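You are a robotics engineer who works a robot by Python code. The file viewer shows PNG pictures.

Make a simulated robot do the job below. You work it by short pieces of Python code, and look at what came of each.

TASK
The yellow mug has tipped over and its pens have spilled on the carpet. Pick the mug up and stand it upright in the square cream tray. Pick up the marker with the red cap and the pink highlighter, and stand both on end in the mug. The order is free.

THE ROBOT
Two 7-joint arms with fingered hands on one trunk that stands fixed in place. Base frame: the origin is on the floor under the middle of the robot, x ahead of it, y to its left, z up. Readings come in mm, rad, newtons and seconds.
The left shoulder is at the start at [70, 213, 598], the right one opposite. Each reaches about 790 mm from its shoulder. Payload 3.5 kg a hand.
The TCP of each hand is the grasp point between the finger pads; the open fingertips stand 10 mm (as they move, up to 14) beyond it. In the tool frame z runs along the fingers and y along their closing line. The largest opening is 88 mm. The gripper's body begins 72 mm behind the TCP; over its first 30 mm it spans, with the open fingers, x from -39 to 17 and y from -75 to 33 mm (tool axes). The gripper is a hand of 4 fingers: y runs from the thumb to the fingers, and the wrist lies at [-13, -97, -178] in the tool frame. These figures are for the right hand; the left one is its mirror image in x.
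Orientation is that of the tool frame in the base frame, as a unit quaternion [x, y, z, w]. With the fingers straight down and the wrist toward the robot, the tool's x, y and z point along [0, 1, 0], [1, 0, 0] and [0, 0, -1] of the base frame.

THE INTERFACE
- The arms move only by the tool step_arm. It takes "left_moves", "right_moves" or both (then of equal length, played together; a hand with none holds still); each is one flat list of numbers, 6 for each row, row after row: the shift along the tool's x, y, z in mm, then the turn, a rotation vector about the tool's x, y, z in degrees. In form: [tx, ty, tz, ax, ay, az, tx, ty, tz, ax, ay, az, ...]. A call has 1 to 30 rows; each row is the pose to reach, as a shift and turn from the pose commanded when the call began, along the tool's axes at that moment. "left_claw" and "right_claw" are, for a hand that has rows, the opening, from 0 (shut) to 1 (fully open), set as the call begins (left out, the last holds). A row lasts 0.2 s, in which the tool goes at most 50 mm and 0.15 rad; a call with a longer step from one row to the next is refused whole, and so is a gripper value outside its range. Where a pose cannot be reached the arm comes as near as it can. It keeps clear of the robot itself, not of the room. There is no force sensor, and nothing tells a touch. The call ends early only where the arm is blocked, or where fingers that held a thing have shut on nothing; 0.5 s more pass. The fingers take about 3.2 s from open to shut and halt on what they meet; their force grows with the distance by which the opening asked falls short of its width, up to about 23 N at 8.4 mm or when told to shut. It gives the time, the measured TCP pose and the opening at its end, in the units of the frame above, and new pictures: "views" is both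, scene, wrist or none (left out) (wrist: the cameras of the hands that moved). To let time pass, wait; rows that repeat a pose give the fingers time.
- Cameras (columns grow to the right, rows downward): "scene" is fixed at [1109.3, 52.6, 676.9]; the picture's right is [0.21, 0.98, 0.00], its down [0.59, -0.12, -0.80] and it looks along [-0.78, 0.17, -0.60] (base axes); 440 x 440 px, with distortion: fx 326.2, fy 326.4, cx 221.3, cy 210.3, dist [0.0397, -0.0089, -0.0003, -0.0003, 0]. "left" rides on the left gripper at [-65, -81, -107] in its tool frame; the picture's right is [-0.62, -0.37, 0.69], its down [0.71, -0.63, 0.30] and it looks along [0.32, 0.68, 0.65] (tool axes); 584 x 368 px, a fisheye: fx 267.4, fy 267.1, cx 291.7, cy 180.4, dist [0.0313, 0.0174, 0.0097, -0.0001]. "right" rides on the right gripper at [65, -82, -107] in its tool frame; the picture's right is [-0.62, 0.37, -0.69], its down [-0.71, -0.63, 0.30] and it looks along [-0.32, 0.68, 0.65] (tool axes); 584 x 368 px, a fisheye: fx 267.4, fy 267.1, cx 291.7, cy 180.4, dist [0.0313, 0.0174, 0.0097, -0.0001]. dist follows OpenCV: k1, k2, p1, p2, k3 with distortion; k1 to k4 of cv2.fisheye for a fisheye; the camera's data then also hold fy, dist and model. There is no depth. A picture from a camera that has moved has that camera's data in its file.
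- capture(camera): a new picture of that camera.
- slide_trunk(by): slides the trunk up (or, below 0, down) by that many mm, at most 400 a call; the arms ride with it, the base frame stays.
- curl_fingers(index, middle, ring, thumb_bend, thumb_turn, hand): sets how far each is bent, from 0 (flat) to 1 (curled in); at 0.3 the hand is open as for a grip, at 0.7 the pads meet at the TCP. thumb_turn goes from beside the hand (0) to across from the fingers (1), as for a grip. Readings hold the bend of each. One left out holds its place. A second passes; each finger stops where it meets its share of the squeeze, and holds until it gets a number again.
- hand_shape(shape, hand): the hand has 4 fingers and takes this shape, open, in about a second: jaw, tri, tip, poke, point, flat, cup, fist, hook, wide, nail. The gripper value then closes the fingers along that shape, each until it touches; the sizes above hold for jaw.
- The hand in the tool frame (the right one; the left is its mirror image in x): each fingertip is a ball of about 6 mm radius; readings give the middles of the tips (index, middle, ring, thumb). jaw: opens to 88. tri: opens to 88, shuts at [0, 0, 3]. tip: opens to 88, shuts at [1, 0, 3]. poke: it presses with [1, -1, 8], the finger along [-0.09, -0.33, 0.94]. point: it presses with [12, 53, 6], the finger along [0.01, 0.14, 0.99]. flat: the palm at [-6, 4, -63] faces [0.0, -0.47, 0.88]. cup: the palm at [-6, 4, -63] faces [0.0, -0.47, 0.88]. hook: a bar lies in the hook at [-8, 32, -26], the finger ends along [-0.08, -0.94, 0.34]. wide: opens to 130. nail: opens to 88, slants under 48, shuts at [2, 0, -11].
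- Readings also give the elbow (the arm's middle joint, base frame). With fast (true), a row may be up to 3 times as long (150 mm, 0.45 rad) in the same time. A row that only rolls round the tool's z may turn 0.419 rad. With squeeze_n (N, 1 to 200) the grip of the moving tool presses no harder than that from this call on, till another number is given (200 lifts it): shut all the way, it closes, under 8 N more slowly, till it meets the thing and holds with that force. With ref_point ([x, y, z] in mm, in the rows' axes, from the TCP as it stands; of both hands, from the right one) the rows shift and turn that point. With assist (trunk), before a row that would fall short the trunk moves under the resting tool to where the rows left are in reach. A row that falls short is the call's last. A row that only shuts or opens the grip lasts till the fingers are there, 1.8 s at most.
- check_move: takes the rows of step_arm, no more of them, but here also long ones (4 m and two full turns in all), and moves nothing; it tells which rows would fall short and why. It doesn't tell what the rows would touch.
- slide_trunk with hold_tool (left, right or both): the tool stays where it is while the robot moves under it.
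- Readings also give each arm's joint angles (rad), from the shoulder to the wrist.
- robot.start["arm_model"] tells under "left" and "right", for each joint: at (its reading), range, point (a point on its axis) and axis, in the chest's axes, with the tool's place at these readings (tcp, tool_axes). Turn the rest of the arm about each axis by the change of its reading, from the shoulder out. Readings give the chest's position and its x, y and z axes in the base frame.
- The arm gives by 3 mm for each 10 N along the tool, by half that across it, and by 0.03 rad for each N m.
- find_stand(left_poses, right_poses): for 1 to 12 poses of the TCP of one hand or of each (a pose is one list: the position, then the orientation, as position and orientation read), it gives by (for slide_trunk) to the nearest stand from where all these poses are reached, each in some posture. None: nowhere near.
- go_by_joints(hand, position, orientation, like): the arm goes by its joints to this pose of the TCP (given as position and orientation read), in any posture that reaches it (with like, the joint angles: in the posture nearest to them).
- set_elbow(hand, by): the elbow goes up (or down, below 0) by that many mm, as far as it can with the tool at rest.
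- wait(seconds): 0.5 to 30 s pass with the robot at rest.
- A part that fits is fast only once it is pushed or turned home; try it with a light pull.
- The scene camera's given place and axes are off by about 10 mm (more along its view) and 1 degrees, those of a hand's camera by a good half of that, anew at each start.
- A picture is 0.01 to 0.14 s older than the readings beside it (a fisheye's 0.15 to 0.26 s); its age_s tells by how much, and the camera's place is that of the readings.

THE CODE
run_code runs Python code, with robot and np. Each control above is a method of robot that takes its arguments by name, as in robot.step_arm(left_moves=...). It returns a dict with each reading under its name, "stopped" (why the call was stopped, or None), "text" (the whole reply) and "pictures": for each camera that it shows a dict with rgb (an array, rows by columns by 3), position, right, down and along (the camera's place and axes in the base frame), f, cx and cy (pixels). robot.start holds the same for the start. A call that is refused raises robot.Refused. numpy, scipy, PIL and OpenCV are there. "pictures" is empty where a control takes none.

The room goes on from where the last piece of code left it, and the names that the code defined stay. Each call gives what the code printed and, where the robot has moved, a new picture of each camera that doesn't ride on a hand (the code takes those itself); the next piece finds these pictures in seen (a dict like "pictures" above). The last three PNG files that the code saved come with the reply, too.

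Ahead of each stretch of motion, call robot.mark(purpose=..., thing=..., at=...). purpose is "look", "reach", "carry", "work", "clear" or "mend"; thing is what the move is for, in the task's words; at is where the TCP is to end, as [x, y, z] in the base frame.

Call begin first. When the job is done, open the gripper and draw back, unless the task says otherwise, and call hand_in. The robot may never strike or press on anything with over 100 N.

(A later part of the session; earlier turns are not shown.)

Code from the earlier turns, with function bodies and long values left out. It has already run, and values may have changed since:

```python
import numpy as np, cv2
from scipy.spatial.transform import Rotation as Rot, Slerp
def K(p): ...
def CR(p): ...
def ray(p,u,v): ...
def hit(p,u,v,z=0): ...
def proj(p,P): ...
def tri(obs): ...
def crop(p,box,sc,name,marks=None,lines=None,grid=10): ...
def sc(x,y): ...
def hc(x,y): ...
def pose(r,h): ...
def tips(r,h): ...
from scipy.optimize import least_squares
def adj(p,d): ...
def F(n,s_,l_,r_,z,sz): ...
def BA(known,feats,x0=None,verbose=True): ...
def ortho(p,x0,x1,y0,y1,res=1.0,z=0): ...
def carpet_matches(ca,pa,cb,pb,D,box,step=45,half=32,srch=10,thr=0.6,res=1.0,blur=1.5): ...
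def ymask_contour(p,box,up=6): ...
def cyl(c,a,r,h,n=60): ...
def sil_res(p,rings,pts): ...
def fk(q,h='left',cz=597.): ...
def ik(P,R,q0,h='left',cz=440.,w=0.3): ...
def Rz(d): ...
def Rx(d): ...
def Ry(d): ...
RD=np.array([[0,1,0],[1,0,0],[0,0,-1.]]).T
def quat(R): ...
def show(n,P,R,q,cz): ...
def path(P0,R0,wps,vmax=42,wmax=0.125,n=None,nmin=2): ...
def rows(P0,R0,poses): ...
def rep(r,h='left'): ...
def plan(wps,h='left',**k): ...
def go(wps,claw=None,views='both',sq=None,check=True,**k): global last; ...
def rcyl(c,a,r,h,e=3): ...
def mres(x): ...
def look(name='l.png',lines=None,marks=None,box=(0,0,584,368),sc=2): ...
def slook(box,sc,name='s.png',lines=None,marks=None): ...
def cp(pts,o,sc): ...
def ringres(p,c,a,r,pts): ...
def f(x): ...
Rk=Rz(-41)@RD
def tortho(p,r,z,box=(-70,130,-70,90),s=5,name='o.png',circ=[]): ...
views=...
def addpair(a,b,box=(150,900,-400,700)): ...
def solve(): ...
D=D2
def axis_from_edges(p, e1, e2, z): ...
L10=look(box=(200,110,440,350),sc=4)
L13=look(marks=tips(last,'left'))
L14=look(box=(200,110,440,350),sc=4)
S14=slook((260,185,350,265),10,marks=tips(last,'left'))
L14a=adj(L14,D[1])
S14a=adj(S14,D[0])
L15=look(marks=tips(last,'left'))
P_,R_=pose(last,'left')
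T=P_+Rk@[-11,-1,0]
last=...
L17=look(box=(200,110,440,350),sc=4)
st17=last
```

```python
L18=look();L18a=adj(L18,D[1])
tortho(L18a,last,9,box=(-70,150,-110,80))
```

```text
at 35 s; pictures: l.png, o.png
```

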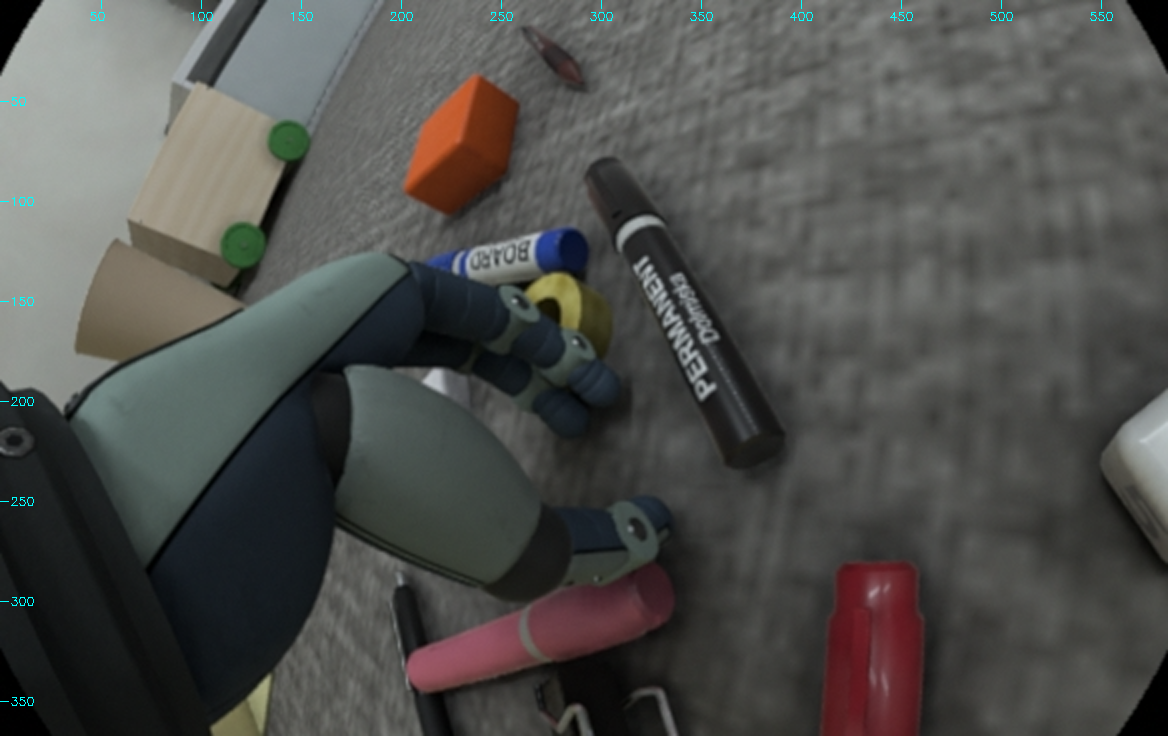

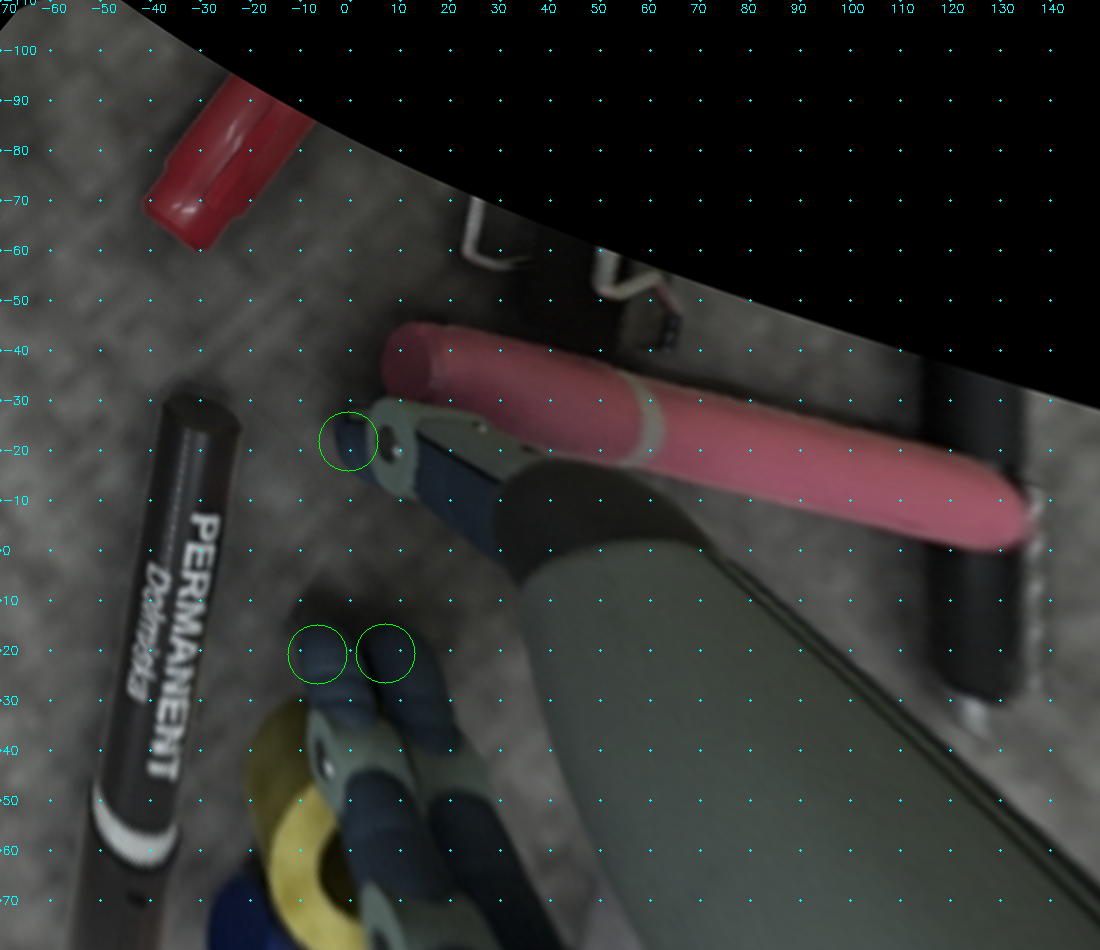

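```python
def toolcam(p,r):
    P,R=pose(r,'left');q=adj(p,D[1]);q['position']=R.T@(q['position']-P)
    for k in('right','down','along'): q[k]=R.T@q[k]
    return q
TC=toolcam(L17,st17);print(TC['position'])
def onx(uv,x):
    d=ray(TC,*cp([uv],[200,110],4)[0]);o=TC['position'];return o+d*(x-o[0])/d[0]
for n,uv,x in [('idx PIP',(235,163),-17),('idx DIP',(355,243),-15),('idx tip',(400,333),-7),('mid tip',(338,395),7),('th IP',(474,617),-8),('th tip',(497,600),0),('cl PIP',(272,275),-17),('cl DIP',(407,367),-15),('cl thIP',(400,455),-8),('L11 PIP',(255,190),-17),('L11 thIP',(435,535),-8),('L11 thtip',(455,520),0)]: print(n,onx(uv,x))
views.update({'L10':(1,L10),'L13':(1,L13),'L15':(1,L15),'L18':(1,L18)})
for a,b in [('L9','L10'),('L9','L13'),('L9','L15'),('L9','L18'),('L13','L18'),('L10','L18'),('L13','L10'),('L1','L13'),('S','L13'),('L15','L18')]: addpair(a,b,(200,600,200,600))
D3,C=solve()
for n in ('L9','L10','L13','L15','L18'): print(n,C[n]['position']-adj(views[n][1],D3[1])['position'])
crop(L18,(255,150,345,300),7,'l.png')
```

```text
[ -58.9  -79.4 -104.1]
idx PIP [-17.  23. -36.]
idx DIP [-15.   20.5 -15. ]
idx tip [-7.  16.6 -1.1]
mid tip [ 7.  17.8 -0.8]
th IP [ -8.  -34.6 -20.6]
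th tip [  0.  -24.5  -1. ]
cl PIP [-17.   -0.3 -39.5]
cl DIP [-15.   -5.1 -19.8]
cl thIP [ -8.  -12.  -18.5]
L11 PIP [-17.   18.  -34.7]
L11 thIP [ -8.  -23.9 -19.8]
L11 thtip [  0.  -11.7  -0.5]
L10 L18 none
[[5.99, 11.55, 9.35, -0.48, -0.65, -0.09], [-2.04, 3.06, 4.36, -0.42, -0.29, 0.26], [2.33, -4.49, -0.33, 0.21, -0.29, -0.22]] floor 0.21402921103740802 0.7062543365507256 rms 0.33579866157140137
S [0.0, 0.0, 0.0, -0.0, -0.0, 0.0]
R0 [0.71, -0.39, -0.24, -0.03, -0.05, 0.06]
R1 [-1.5, 0.28, 0.05, 0.04, 0.01, -0.09]
L0 [-0.26, 1.12, 0.6, 0.06, 0.02, 0.05]
L1 [-0.84, -0.05, -0.6, -0.03, 0.03, 0.01]
L2 [0.35, -0.5, 1.76, 0.14, 0.1, -0.07]
L3 [0.59, -1.11, -0.1, 0.07, 0.1, 0.0]
L5 [3.01, -0.12, 3.4, -0.19, -0.24, 0.35]
L8 [1.96, 0.15, -0.27, 0.06, -0.07, -0.08]
L9 [-2.16, -1.72, 0.21, -0.02, 0.09, -0.05]
L10 [0.03, 0.14, -0.99, 0.02, -0.01, 0.01]
L13 [-0.02, -0.66, 0.01, -0.12, -0.06, 0.09]
L15 [-2.02, -1.37, -0.99, 0.1, -0.03, -0.06]
L18 [1.29, -0.21, -0.14, 0.05, 0.01, -0.03]
L9 [ 1.6 -1.2  1.9]
L10 [-0.7  0.3  0.6]
L13 [ 0.  -0.6  0.2]
L15 [ 0.7 -0.6  2.5]
L18 [-1.  -0.5 -0.7]
at 35 s; pictures: l.png
```

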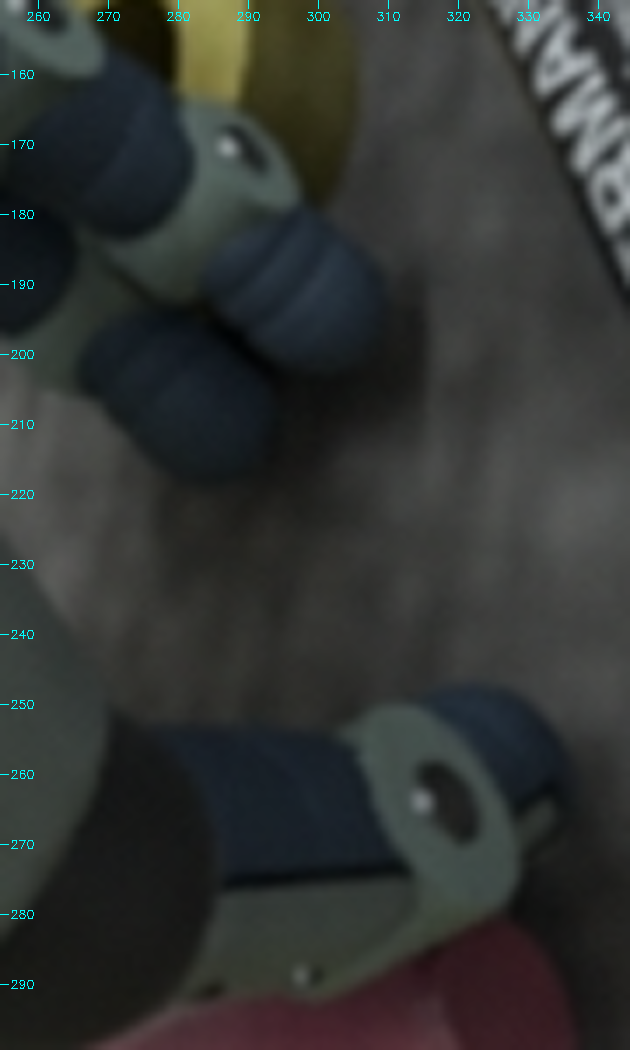

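```python
D=D3
P_,R_=pose(last,'left')
Rk2=Rz(-54.6)@RD
Pk2=P_+R_@[11+62*.973,-38+62*.23,0];Pk2[2]=12.5
print(Pk2)
robot.mark(purpose='mend',thing='pink highlighter',at=Pk2.tolist())
wps=[(P_+[0,0,24],R_),((P_*.6+Pk2*.4)*[1,1,0]+[0,0,54],Rz(-47)@RD),(Pk2*[1,1,0]+[0,0,46],Rk2)]
c=robot.check_move(left_moves=plan(wps,vmax=26));print(c['text'])
if 'every row is in reach' in c['text']:
    go(wps,views='none',vmax=26)
    print(fk(last['left_joint angles'],cz=468)[2])
    L19=look();st19=last;tortho(adj(L19,D[1]),last,8.7,box=(-90,110,-70,70))
```

```text
[402.6 515.6  12.5]
every row is in reach
left fingertips at the last pose, as now bent (base frame): [[409.0, 495.0, 43.0], [420.0, 503.0, 43.0], [416.0, 533.0, 92.0], [390.0, 534.0, 43.0]]
t 36.7 stopped None pos [403.6, 515.1, 44.9] q [0.951, 0.308, 0.0, -0.002] w 28.6 
 joints [1.274, 0.963, -0.038, 0.602, -1.201, -0.597, -1.08] elbow [221.3, 457.8, 393.4] chest [0.3, -0.0, 467.8] 
 tips [[-6.6, 20.9, 3.2], [7.0, 20.6, 3.3], [21.4, -5.5, -46.0], [-0.5, -20.7, 3.2]] bend [0.57, 0.57, 0.95, 0.58, 1.0]
 rows 7 err [ 1.  -0.5 -1.1] [0.2 0.1 0.5]
[[ 70.8 144.4 465.6]
 [ 70.8 211.9 465.7]
 [119.2 284.6 451.2]
 [222.9 454.8 389.9]
 [299.1 620.7 260.9]
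 [358.3 600.3 224.8]
 [377.9 573.6 180.9]]
at 37 s; pictures: scene, l.png, o.png
```

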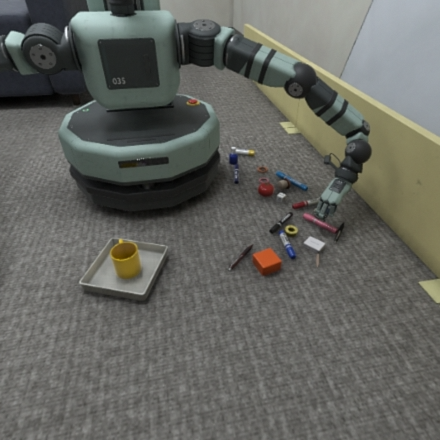

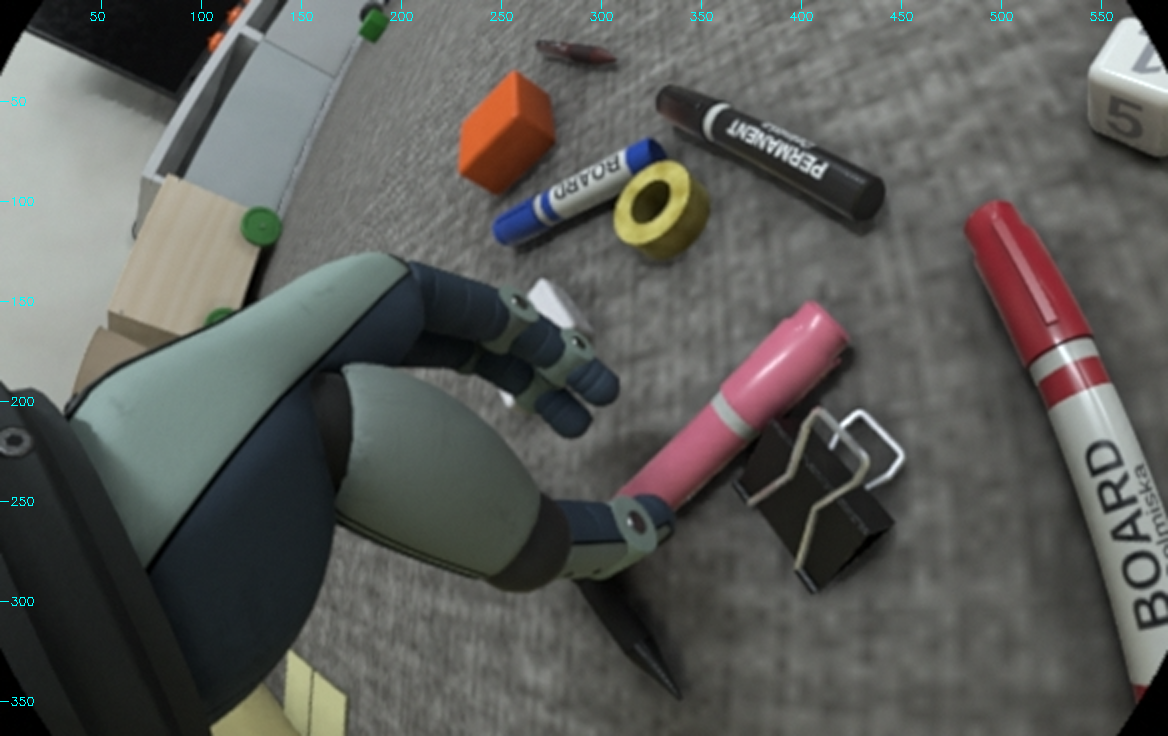

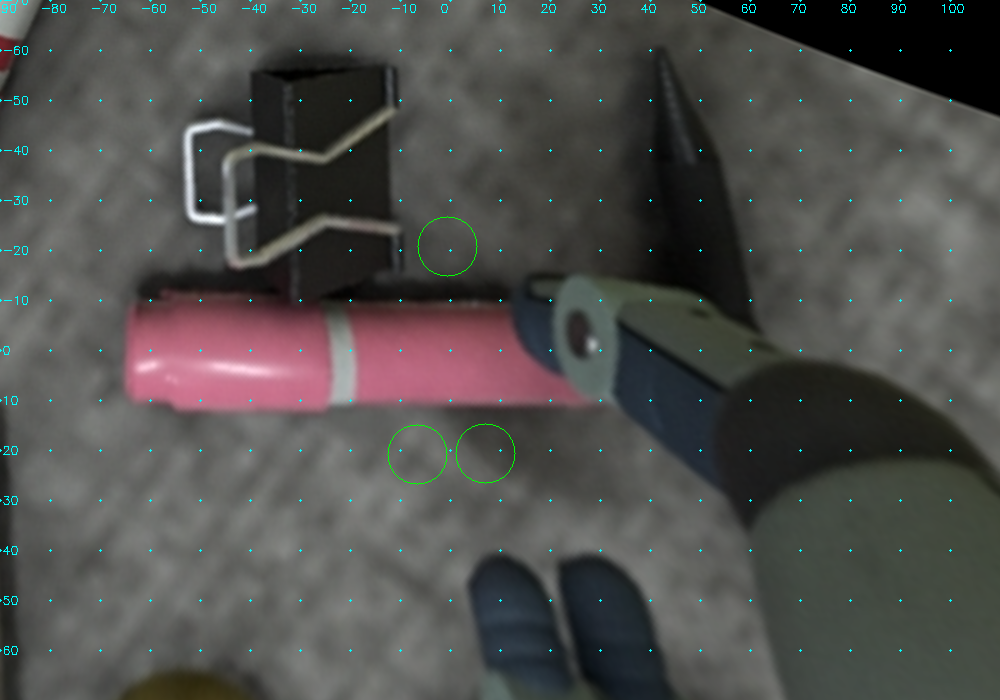

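```python
P_,R_=pose(last,'left')
T=P_+R_@[0,0.3,0];T[2]=12.7
c=robot.check_move(left_moves=plan([(T,Rk2)],vmax=14));print(c['text'])
if 'every row is in reach' in c['text']:
    go([(T,Rk2)],views='none',vmax=14)
    L20=look(box=(200,110,440,350),sc=4);st20=last;tortho(adj(L20,D[1]),last,9.3,box=(-90,110,-70,70))
    def locate(p,refs,box=(200,600,300,700)):
        global views
        pa=adj(p,D[1]);A=[];B=[]
        for n in refs:
            m=carpet_matches(0,C[n],1,p,np.array([np.zeros(6),D[1]]),box,step=15,half=20,thr=0.65)
            A+=[x[5] for x in m];B+=[x[1][1][2] for x in m]
        A=np.array(A);B=np.array(B)
        s=least_squares(lambda e:np.r_[(proj(adj(pa,e),A)-B).ravel()/1.5,e/[2,2,2,.2,.2,.2]],np.zeros(6),loss='soft_l1')
        q=adj(pa,s.x);print('n',len(A),'dpos',q['position']-pa['position'],np.round(s.x[3:],2).tolist());return q
    locate(L20,['L9','L13','L15','L18'])
```

```text
every row is in reach
left fingertips at the last pose, as now bent (base frame): [[409.0, 494.0, 11.0], [421.0, 502.0, 11.0], [416.0, 533.0, 60.0], [391.0, 533.0, 11.0]]
t 38.8 stopped None pos [403.5, 516.8, 13.6] q [0.953, 0.304, 0.0, 0.0] w 28.6 
 joints [1.045, 0.983, 0.403, 0.496, -1.005, -0.806, -1.244] elbow [203.9, 451.8, 357.4] chest [0.2, -0.0, 467.8] 
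 tips [[-6.6, 20.9, 3.2], [7.0, 20.6, 3.3], [21.4, -5.5, -46.0], [-0.5, -20.7, 3.2]] bend [0.57, 0.57, 0.95, 0.58, 1.0]
 rows 5 err [-0.3  1.9  0.9] [ 0.  0. -0.]
n 35 dpos [-0.8 -1.  -1.7] [0.03, 0.06, -0.03]
at 39 s; pictures: scene, l.png, o.png
```

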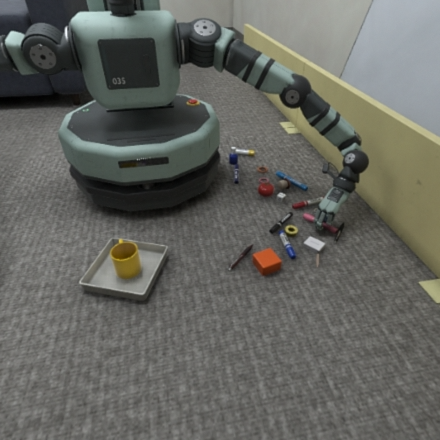

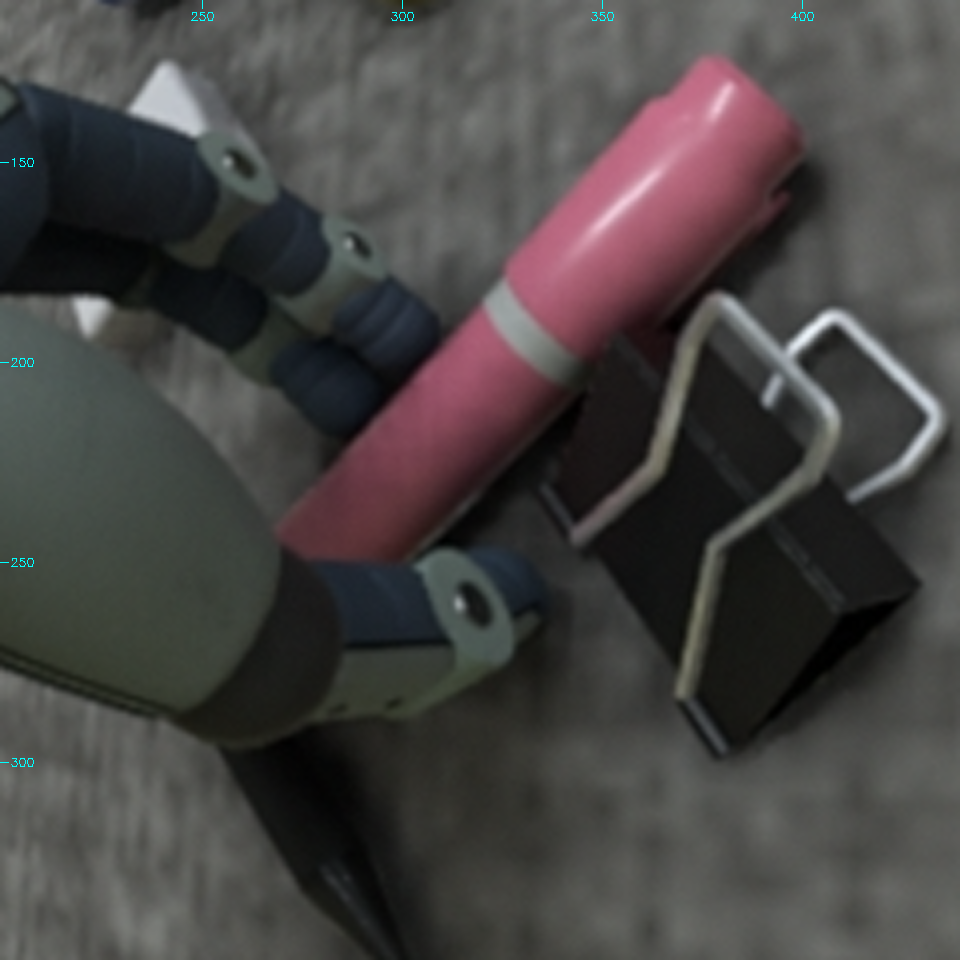

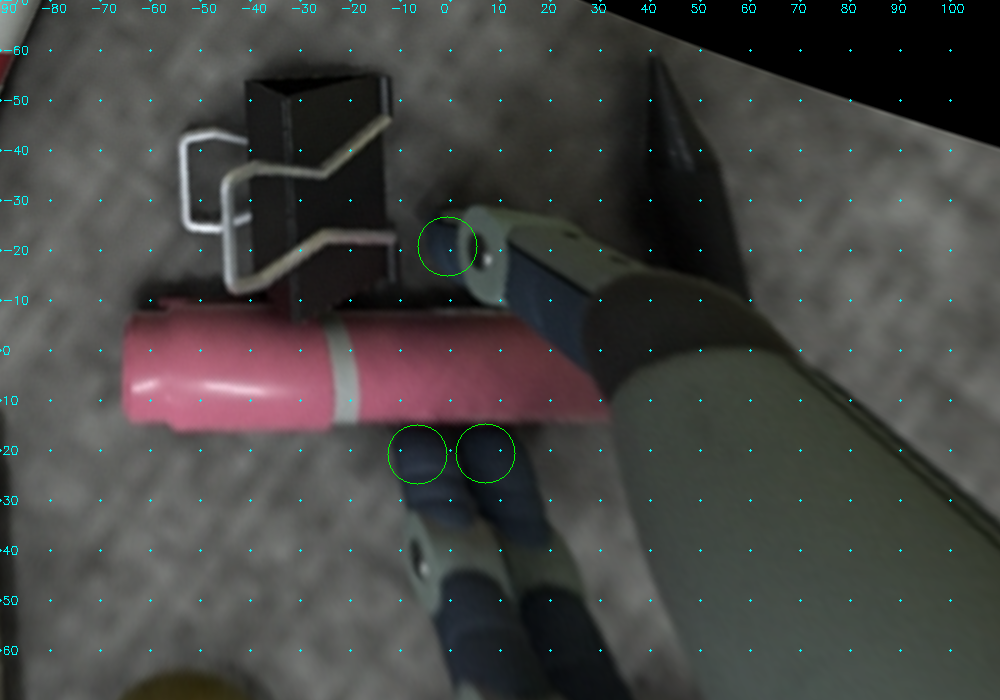

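```python
last=robot.step_arm(left_moves=[0,0.8,0,0,0,0]+[0,1.5,0,0,0,0]*7,left_claw=0.148,squeeze_n=5);rep(last)
L21=look(box=(200,110,440,350),sc=4,marks=tips(last,'left'));st21=last;tortho(adj(L21,D[1]),last,9.3,box=(-90,110,-70,70))
```

```text
t 40.9 stopped None pos [403.1, 513.0, 13.9] q [0.953, 0.304, 0.0, -0.001] w 16.6 
 joints [1.054, 0.979, 0.372, 0.501, -1.023, -0.785, -1.229] elbow [206.9, 451.6, 360.9] chest [0.3, -0.0, 467.8] 
 tips [[-7.2, 13.5, 2.7], [8.4, 13.3, 2.8], [21.0, -5.1, -52.9], [-0.6, -12.0, 1.8]] bend [0.63, 0.64, 1.0, 0.63, 1.0]
at 41 s; pictures: scene, l.png, o.png
```

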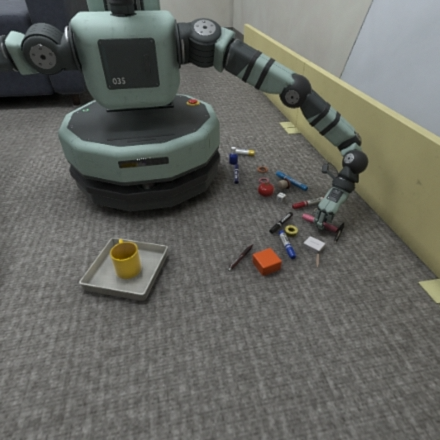

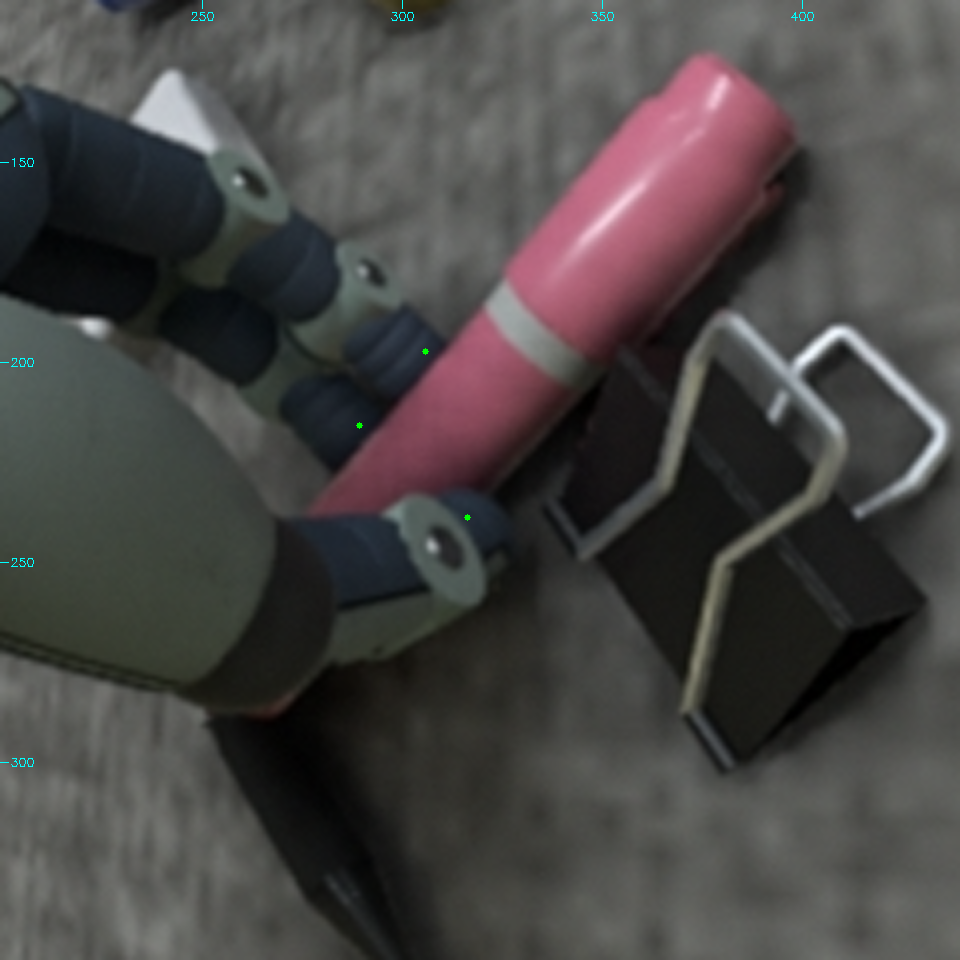

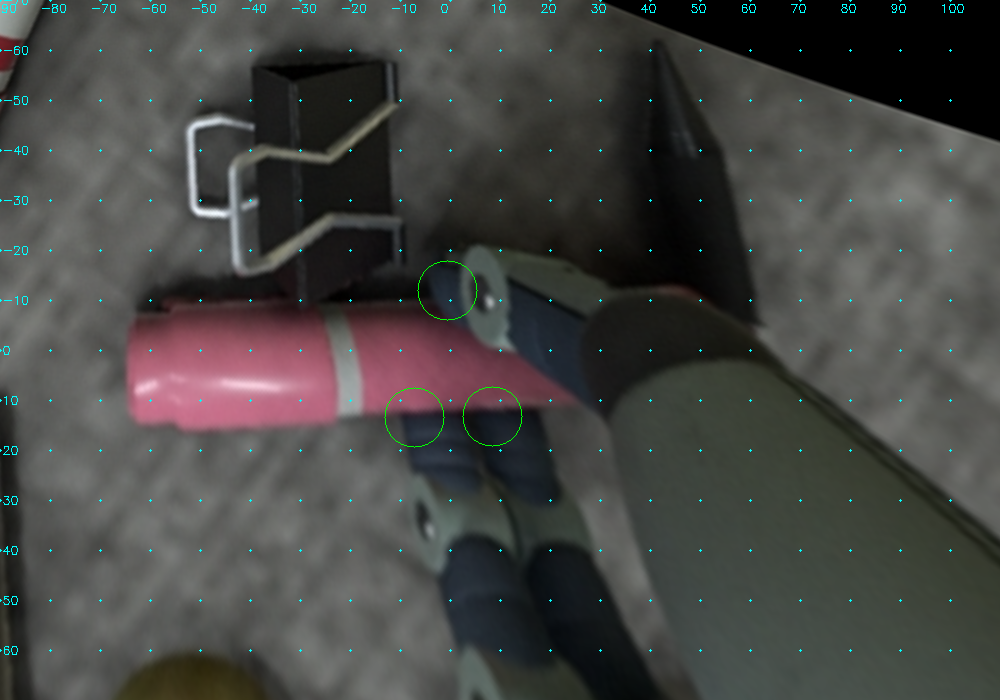

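```python
robot.mark(purpose='carry',thing='pink highlighter',at=[471,-68,106])
P_,R_=pose(last,'left')
go([(P_+[0,-2,36],R_)],views='none',vmax=9)
L22=look(box=(200,110,440,350),sc=4,marks=tips(last,'left'));st22=last
S22=slook((270,175,360,255),10,marks=tips(last,'left'))
```

```text
t 42.8 stopped None pos [404.2, 512.1, 49.5] q [0.953, 0.303, 0.0, -0.002] w 15.9 
 joints [1.316, 0.946, -0.117, 0.634, -1.225, -0.559, -1.073] elbow [223.9, 454.6, 398.6] chest [0.3, -0.0, 467.8] 
 tips [[-7.2, 13.5, 2.7], [8.4, 13.3, 2.8], [20.8, -3.6, -53.9], [0.9, -13.1, 2.3]] bend [0.64, 0.64, 1.0, 0.64, 1.0]
 rows 7 err [ 1.1  1.1 -0.4] [ 0.1  0.  -0.1]
at 43 s; pictures: scene, l.png, s.png
```

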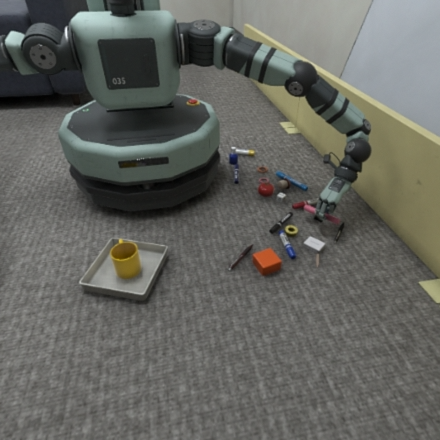

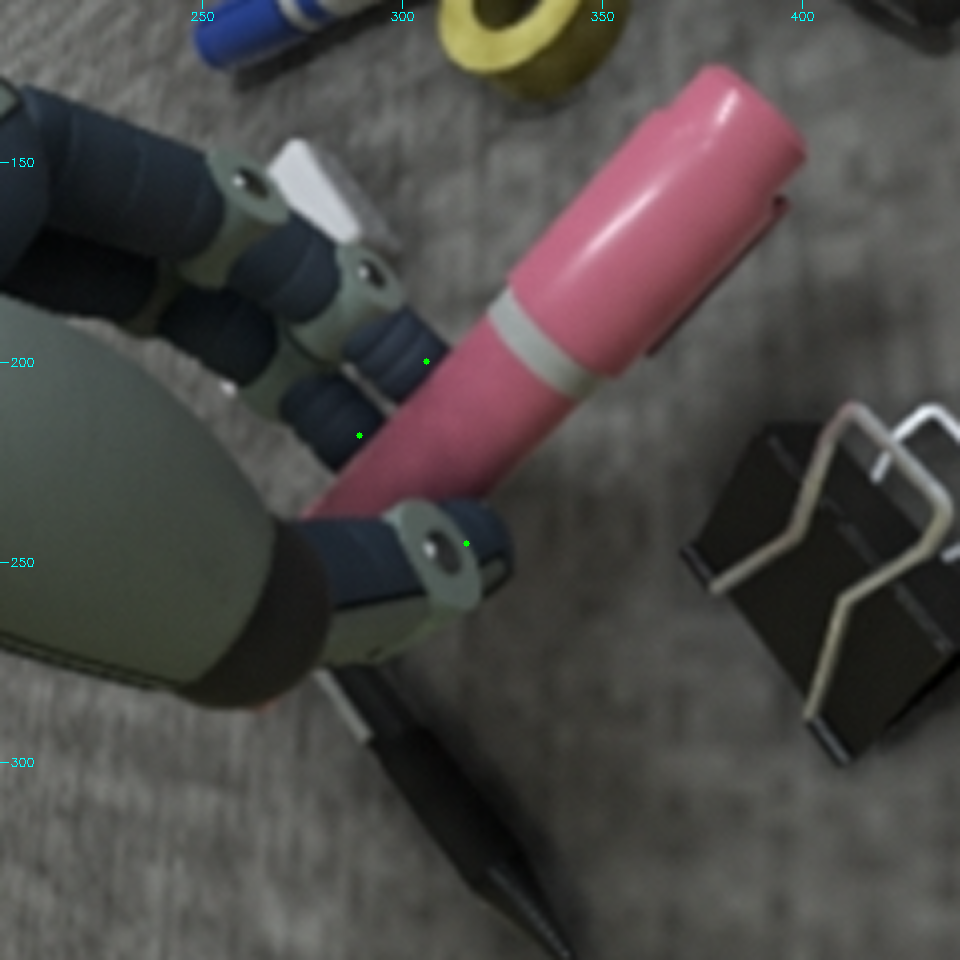

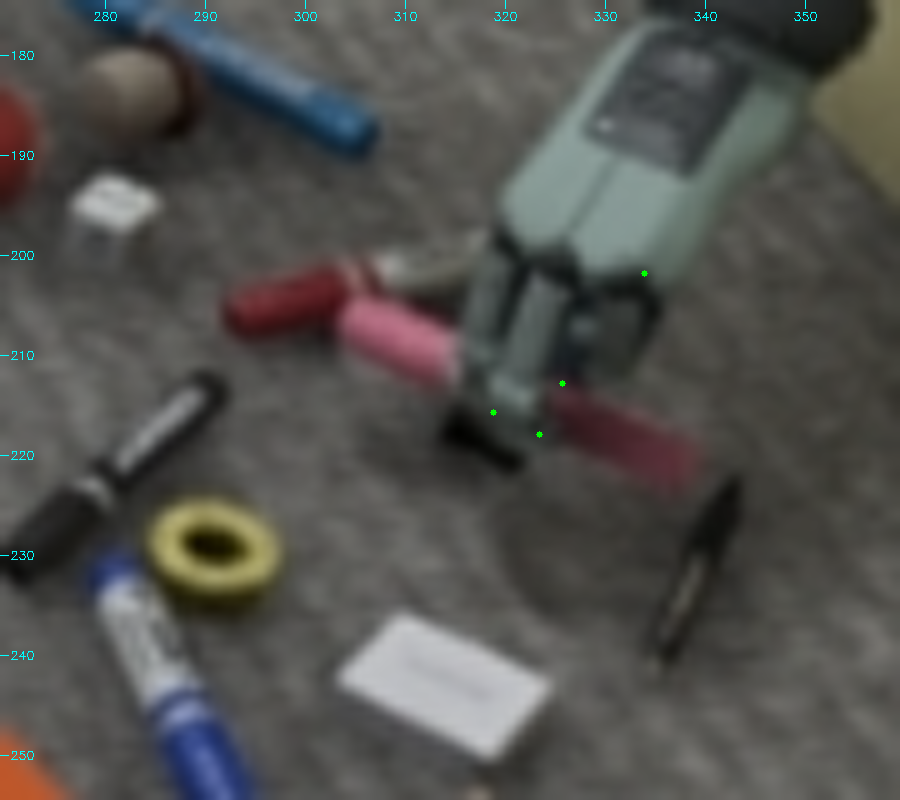

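```python
L8a=C['L8']
in8=np.array([hc(*p) for p in [(658,485),(664,460),(685,440),(718,433),(755,442),(790,466),(811,500),(812,530),(795,556),(760,568),(720,562),(685,541),(664,513)]])
s=least_squares(lambda x:np.r_[ringres(L8a,x[:3],np.array([0,0,1.]),x[3],in8),(x[3]-30.3)*3],[470,-67,76,30.]);print(s.x,s.fun.std())
MUG=np.array([470.,-68,76])
Ri=Rz(-25)@Rx(-80)@RD
fw=Rz(-25)@[0,-1,0]
P_,R_=pose(last,'left')
sl=Slerp([0,1],Rot.from_matrix([R_,Ri]))
wps=[([415,470,100],sl(0.08).as_matrix()),([480,220,165],sl(0.6).as_matrix()),(MUG+fw*15+[0,0,72],Ri)]
c=robot.check_move(left_moves=plan(wps,vmax=38));print(c['text'])
if 'every row is in reach' in c['text']:
    go(wps,views='none',vmax=38)
    rim=cyl(MUG,np.array([0,0,1.]),30.3,0)[:1]
    L23=look(lines=rim);S23=slook((80,180,200,300),8,lines=rim,marks=tips(last,'left'));st23=last
```

```text
[470.3 -68.2  78.7  30.3] 0.42137801144692844
every row is in reach
left fingertips at the last pose, as now bent (base frame): [[472.0, -91.0, 158.0], [473.0, -88.0, 143.0], [482.0, -28.0, 140.0], [449.0, -77.0, 150.0]]
t 47.4 stopped None pos [461.3, -82.6, 152.5] q [0.649, 0.409, -0.541, 0.346] w 16.0 
 joints [1.339, 0.225, 0.529, 1.246, -0.981, -0.169, -0.073] elbow [347.5, 264.4, 375.6] chest [1.1, 0.6, 466.9] 
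 tips [[-7.2, 13.5, 2.7], [6.8, 13.9, 3.1], [20.8, -3.6, -53.9], [0.2, -13.0, 1.5]] bend [0.63, 0.64, 1.0, 0.63, 1.0]
 rows 20 err [-2.4 -1.   4.5] [-0.  -0.4 -0.2]
at 47 s; pictures: scene, l.png, s.png
```

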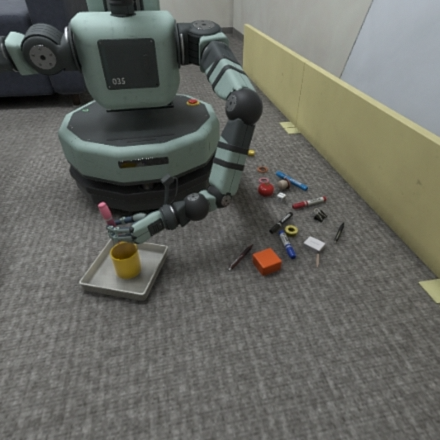

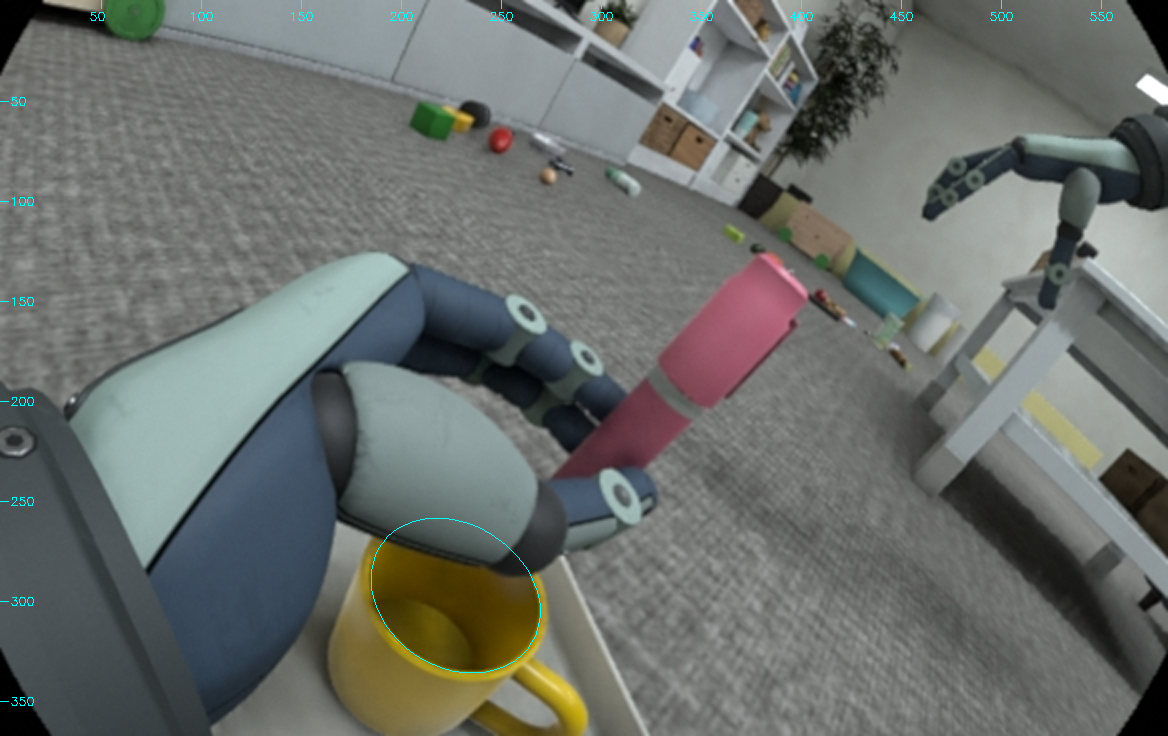

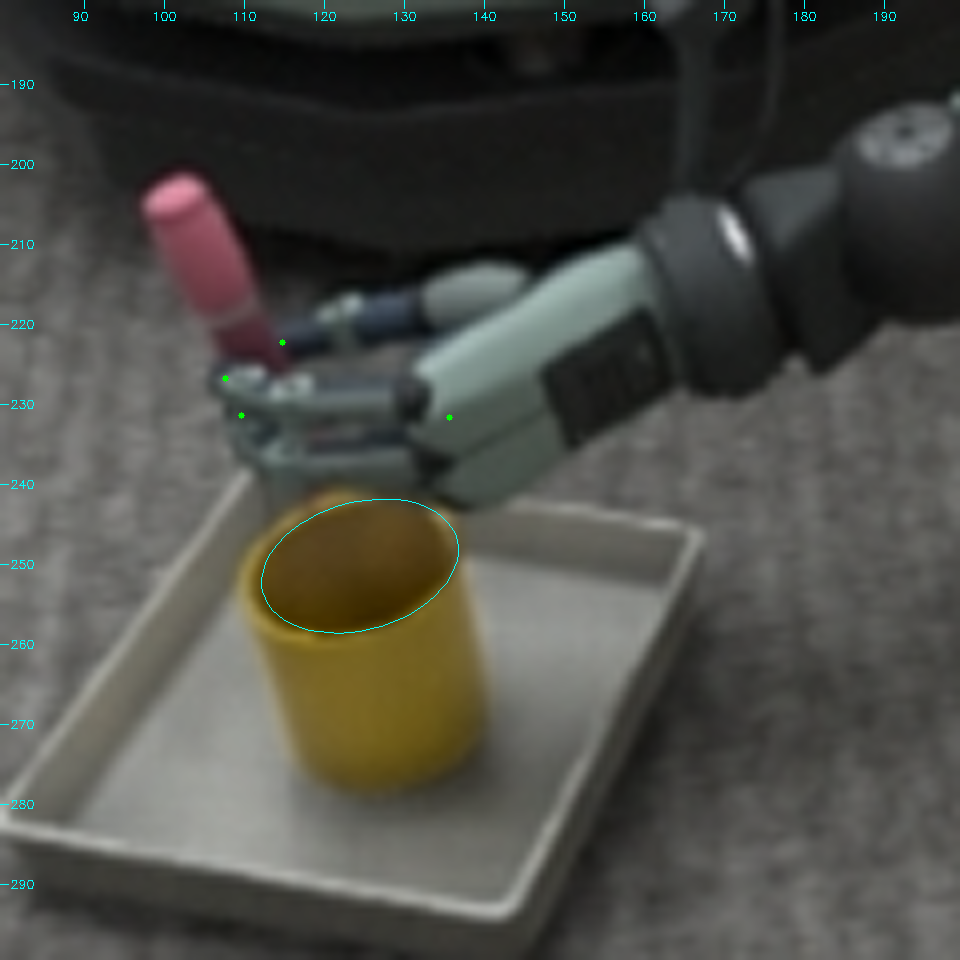

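```python
T=MUG+fw*16;T[2]=112
robot.mark(purpose='carry',thing='pink highlighter',at=T.tolist())
go([(T,Ri)],views='none',vmax=14)
L24=look(lines=rim);S24=slook((80,190,200,310),8,lines=rim,marks=tips(last,'left'));st24=last
r=robot.capture(camera='right')['pictures']['right'];crop(adj(r,D[2]),(0,150,200,368),4,'r.png',lines=rim,grid=50)
```

```text
t 48.9 stopped None pos [464.8, -81.2, 110.3] q [0.644, 0.412, -0.543, 0.348] w 16.0 
 joints [1.176, 0.185, 0.572, 1.025, -0.998, -0.243, -0.033] elbow [330.3, 253.2, 332.5] chest [1.1, 0.6, 466.9] 
 tips [[-7.2, 13.5, 2.7], [6.8, 13.9, 3.1], [20.8, -3.6, -53.9], [0.2, -13.0, 1.5]] bend [0.63, 0.64, 1.0, 0.63, 1.0]
 rows 6 err [ 1.6  1.3 -1.7] [-0.3  0.1  0.3]
at 49 s; pictures: scene, l.png, s.png, r.png
```

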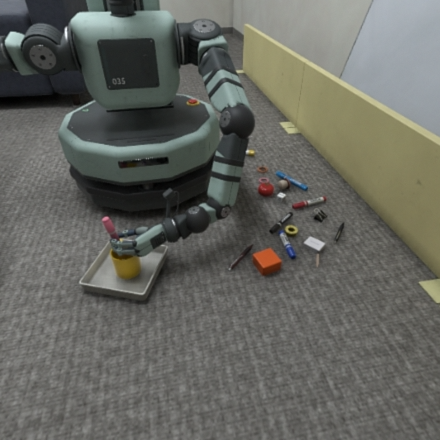

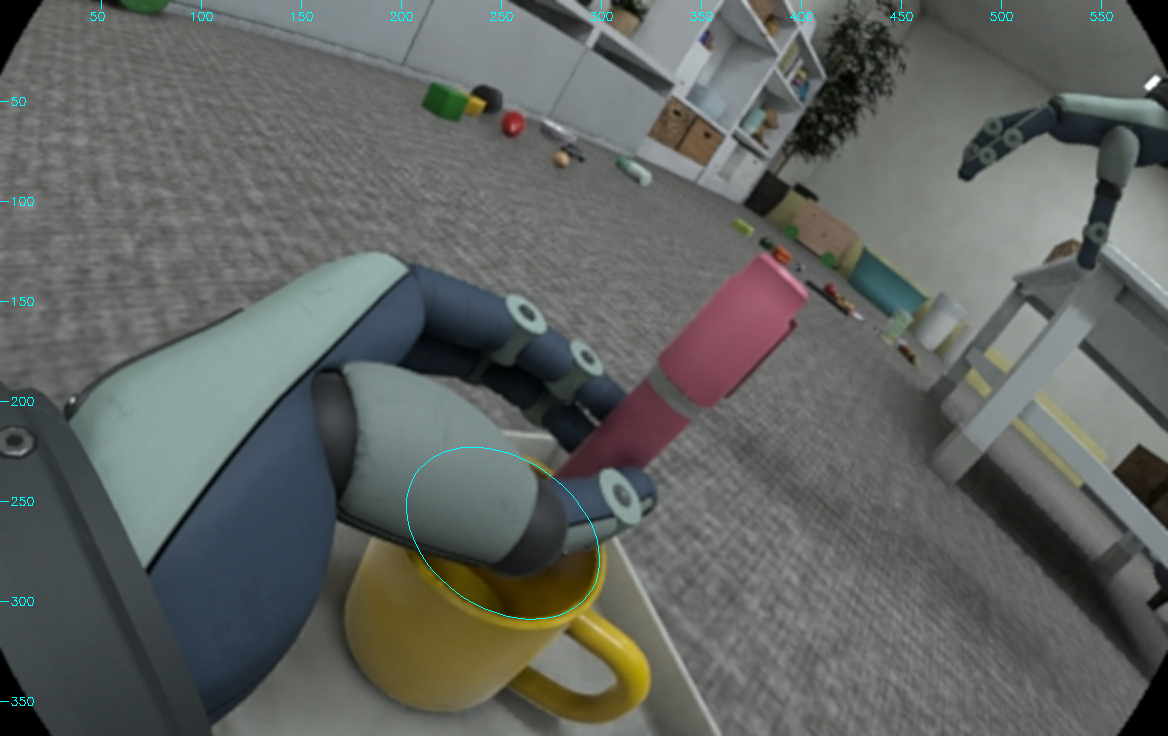

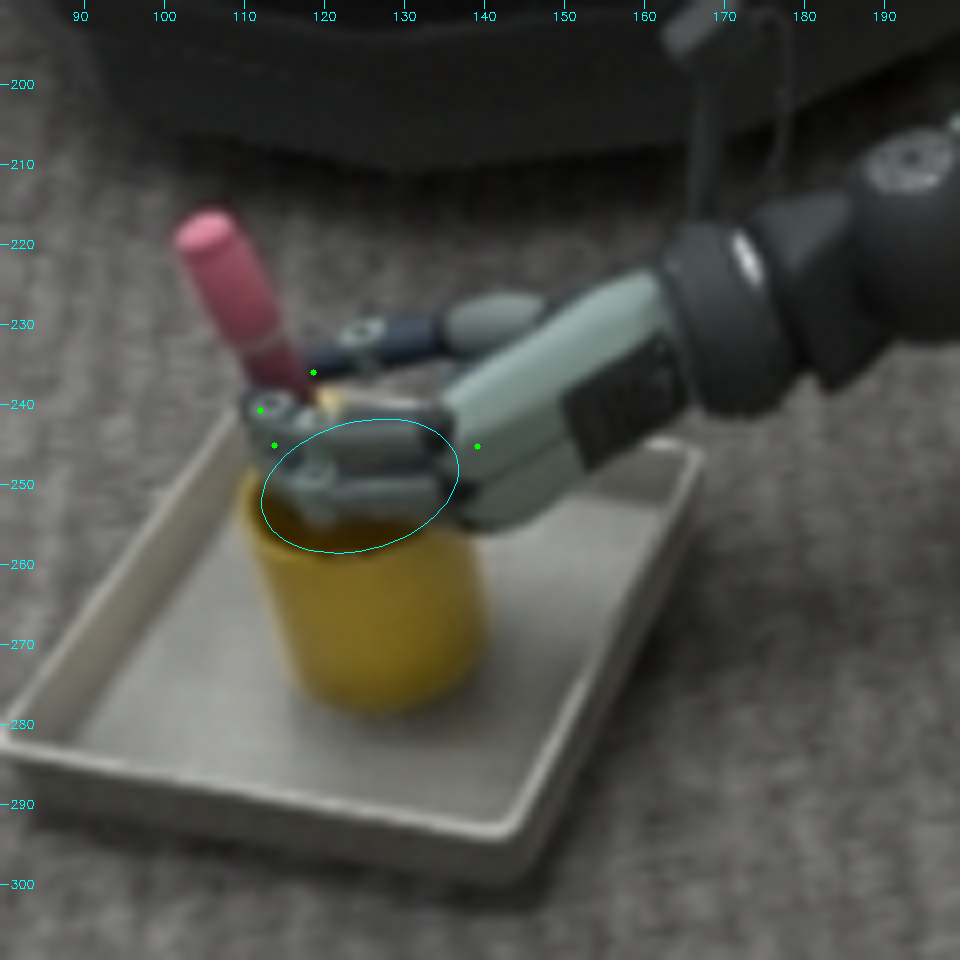

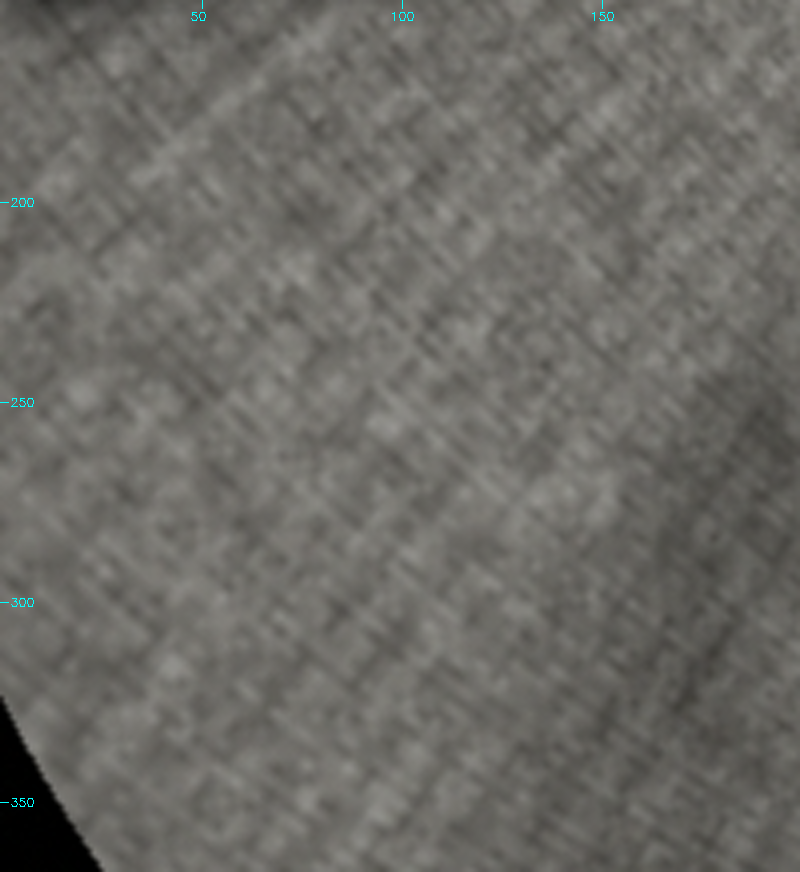

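```python
P_,R_=pose(last,'left')
robot.mark(purpose='clear',thing='pink highlighter',at=(P_-fw*60+[0,0,25]).tolist())
last=robot.step_arm(left_moves=[0.]*6*4,left_claw=0.36);rep(last)
L25=look(lines=rim);S25=slook((80,190,200,310),8,marks=tips(last,'left'))
```

```text
t 50.9 stopped None pos [464.8, -81.1, 110.4] q [0.644, 0.412, -0.543, 0.348] w 31.4 
 joints [1.178, 0.185, 0.571, 1.025, -0.998, -0.241, -0.033] elbow [330.3, 253.2, 332.5] chest [1.1, 0.6, 466.9] 
 tips [[-7.1, 22.5, 2.4], [7.9, 21.7, 2.2], [21.2, -5.8, -46.6], [0.0, -20.7, 1.7]] bend [0.56, 0.56, 0.95, 0.56, 1.0]
at 51 s; pictures: scene, l.png, s.png
```

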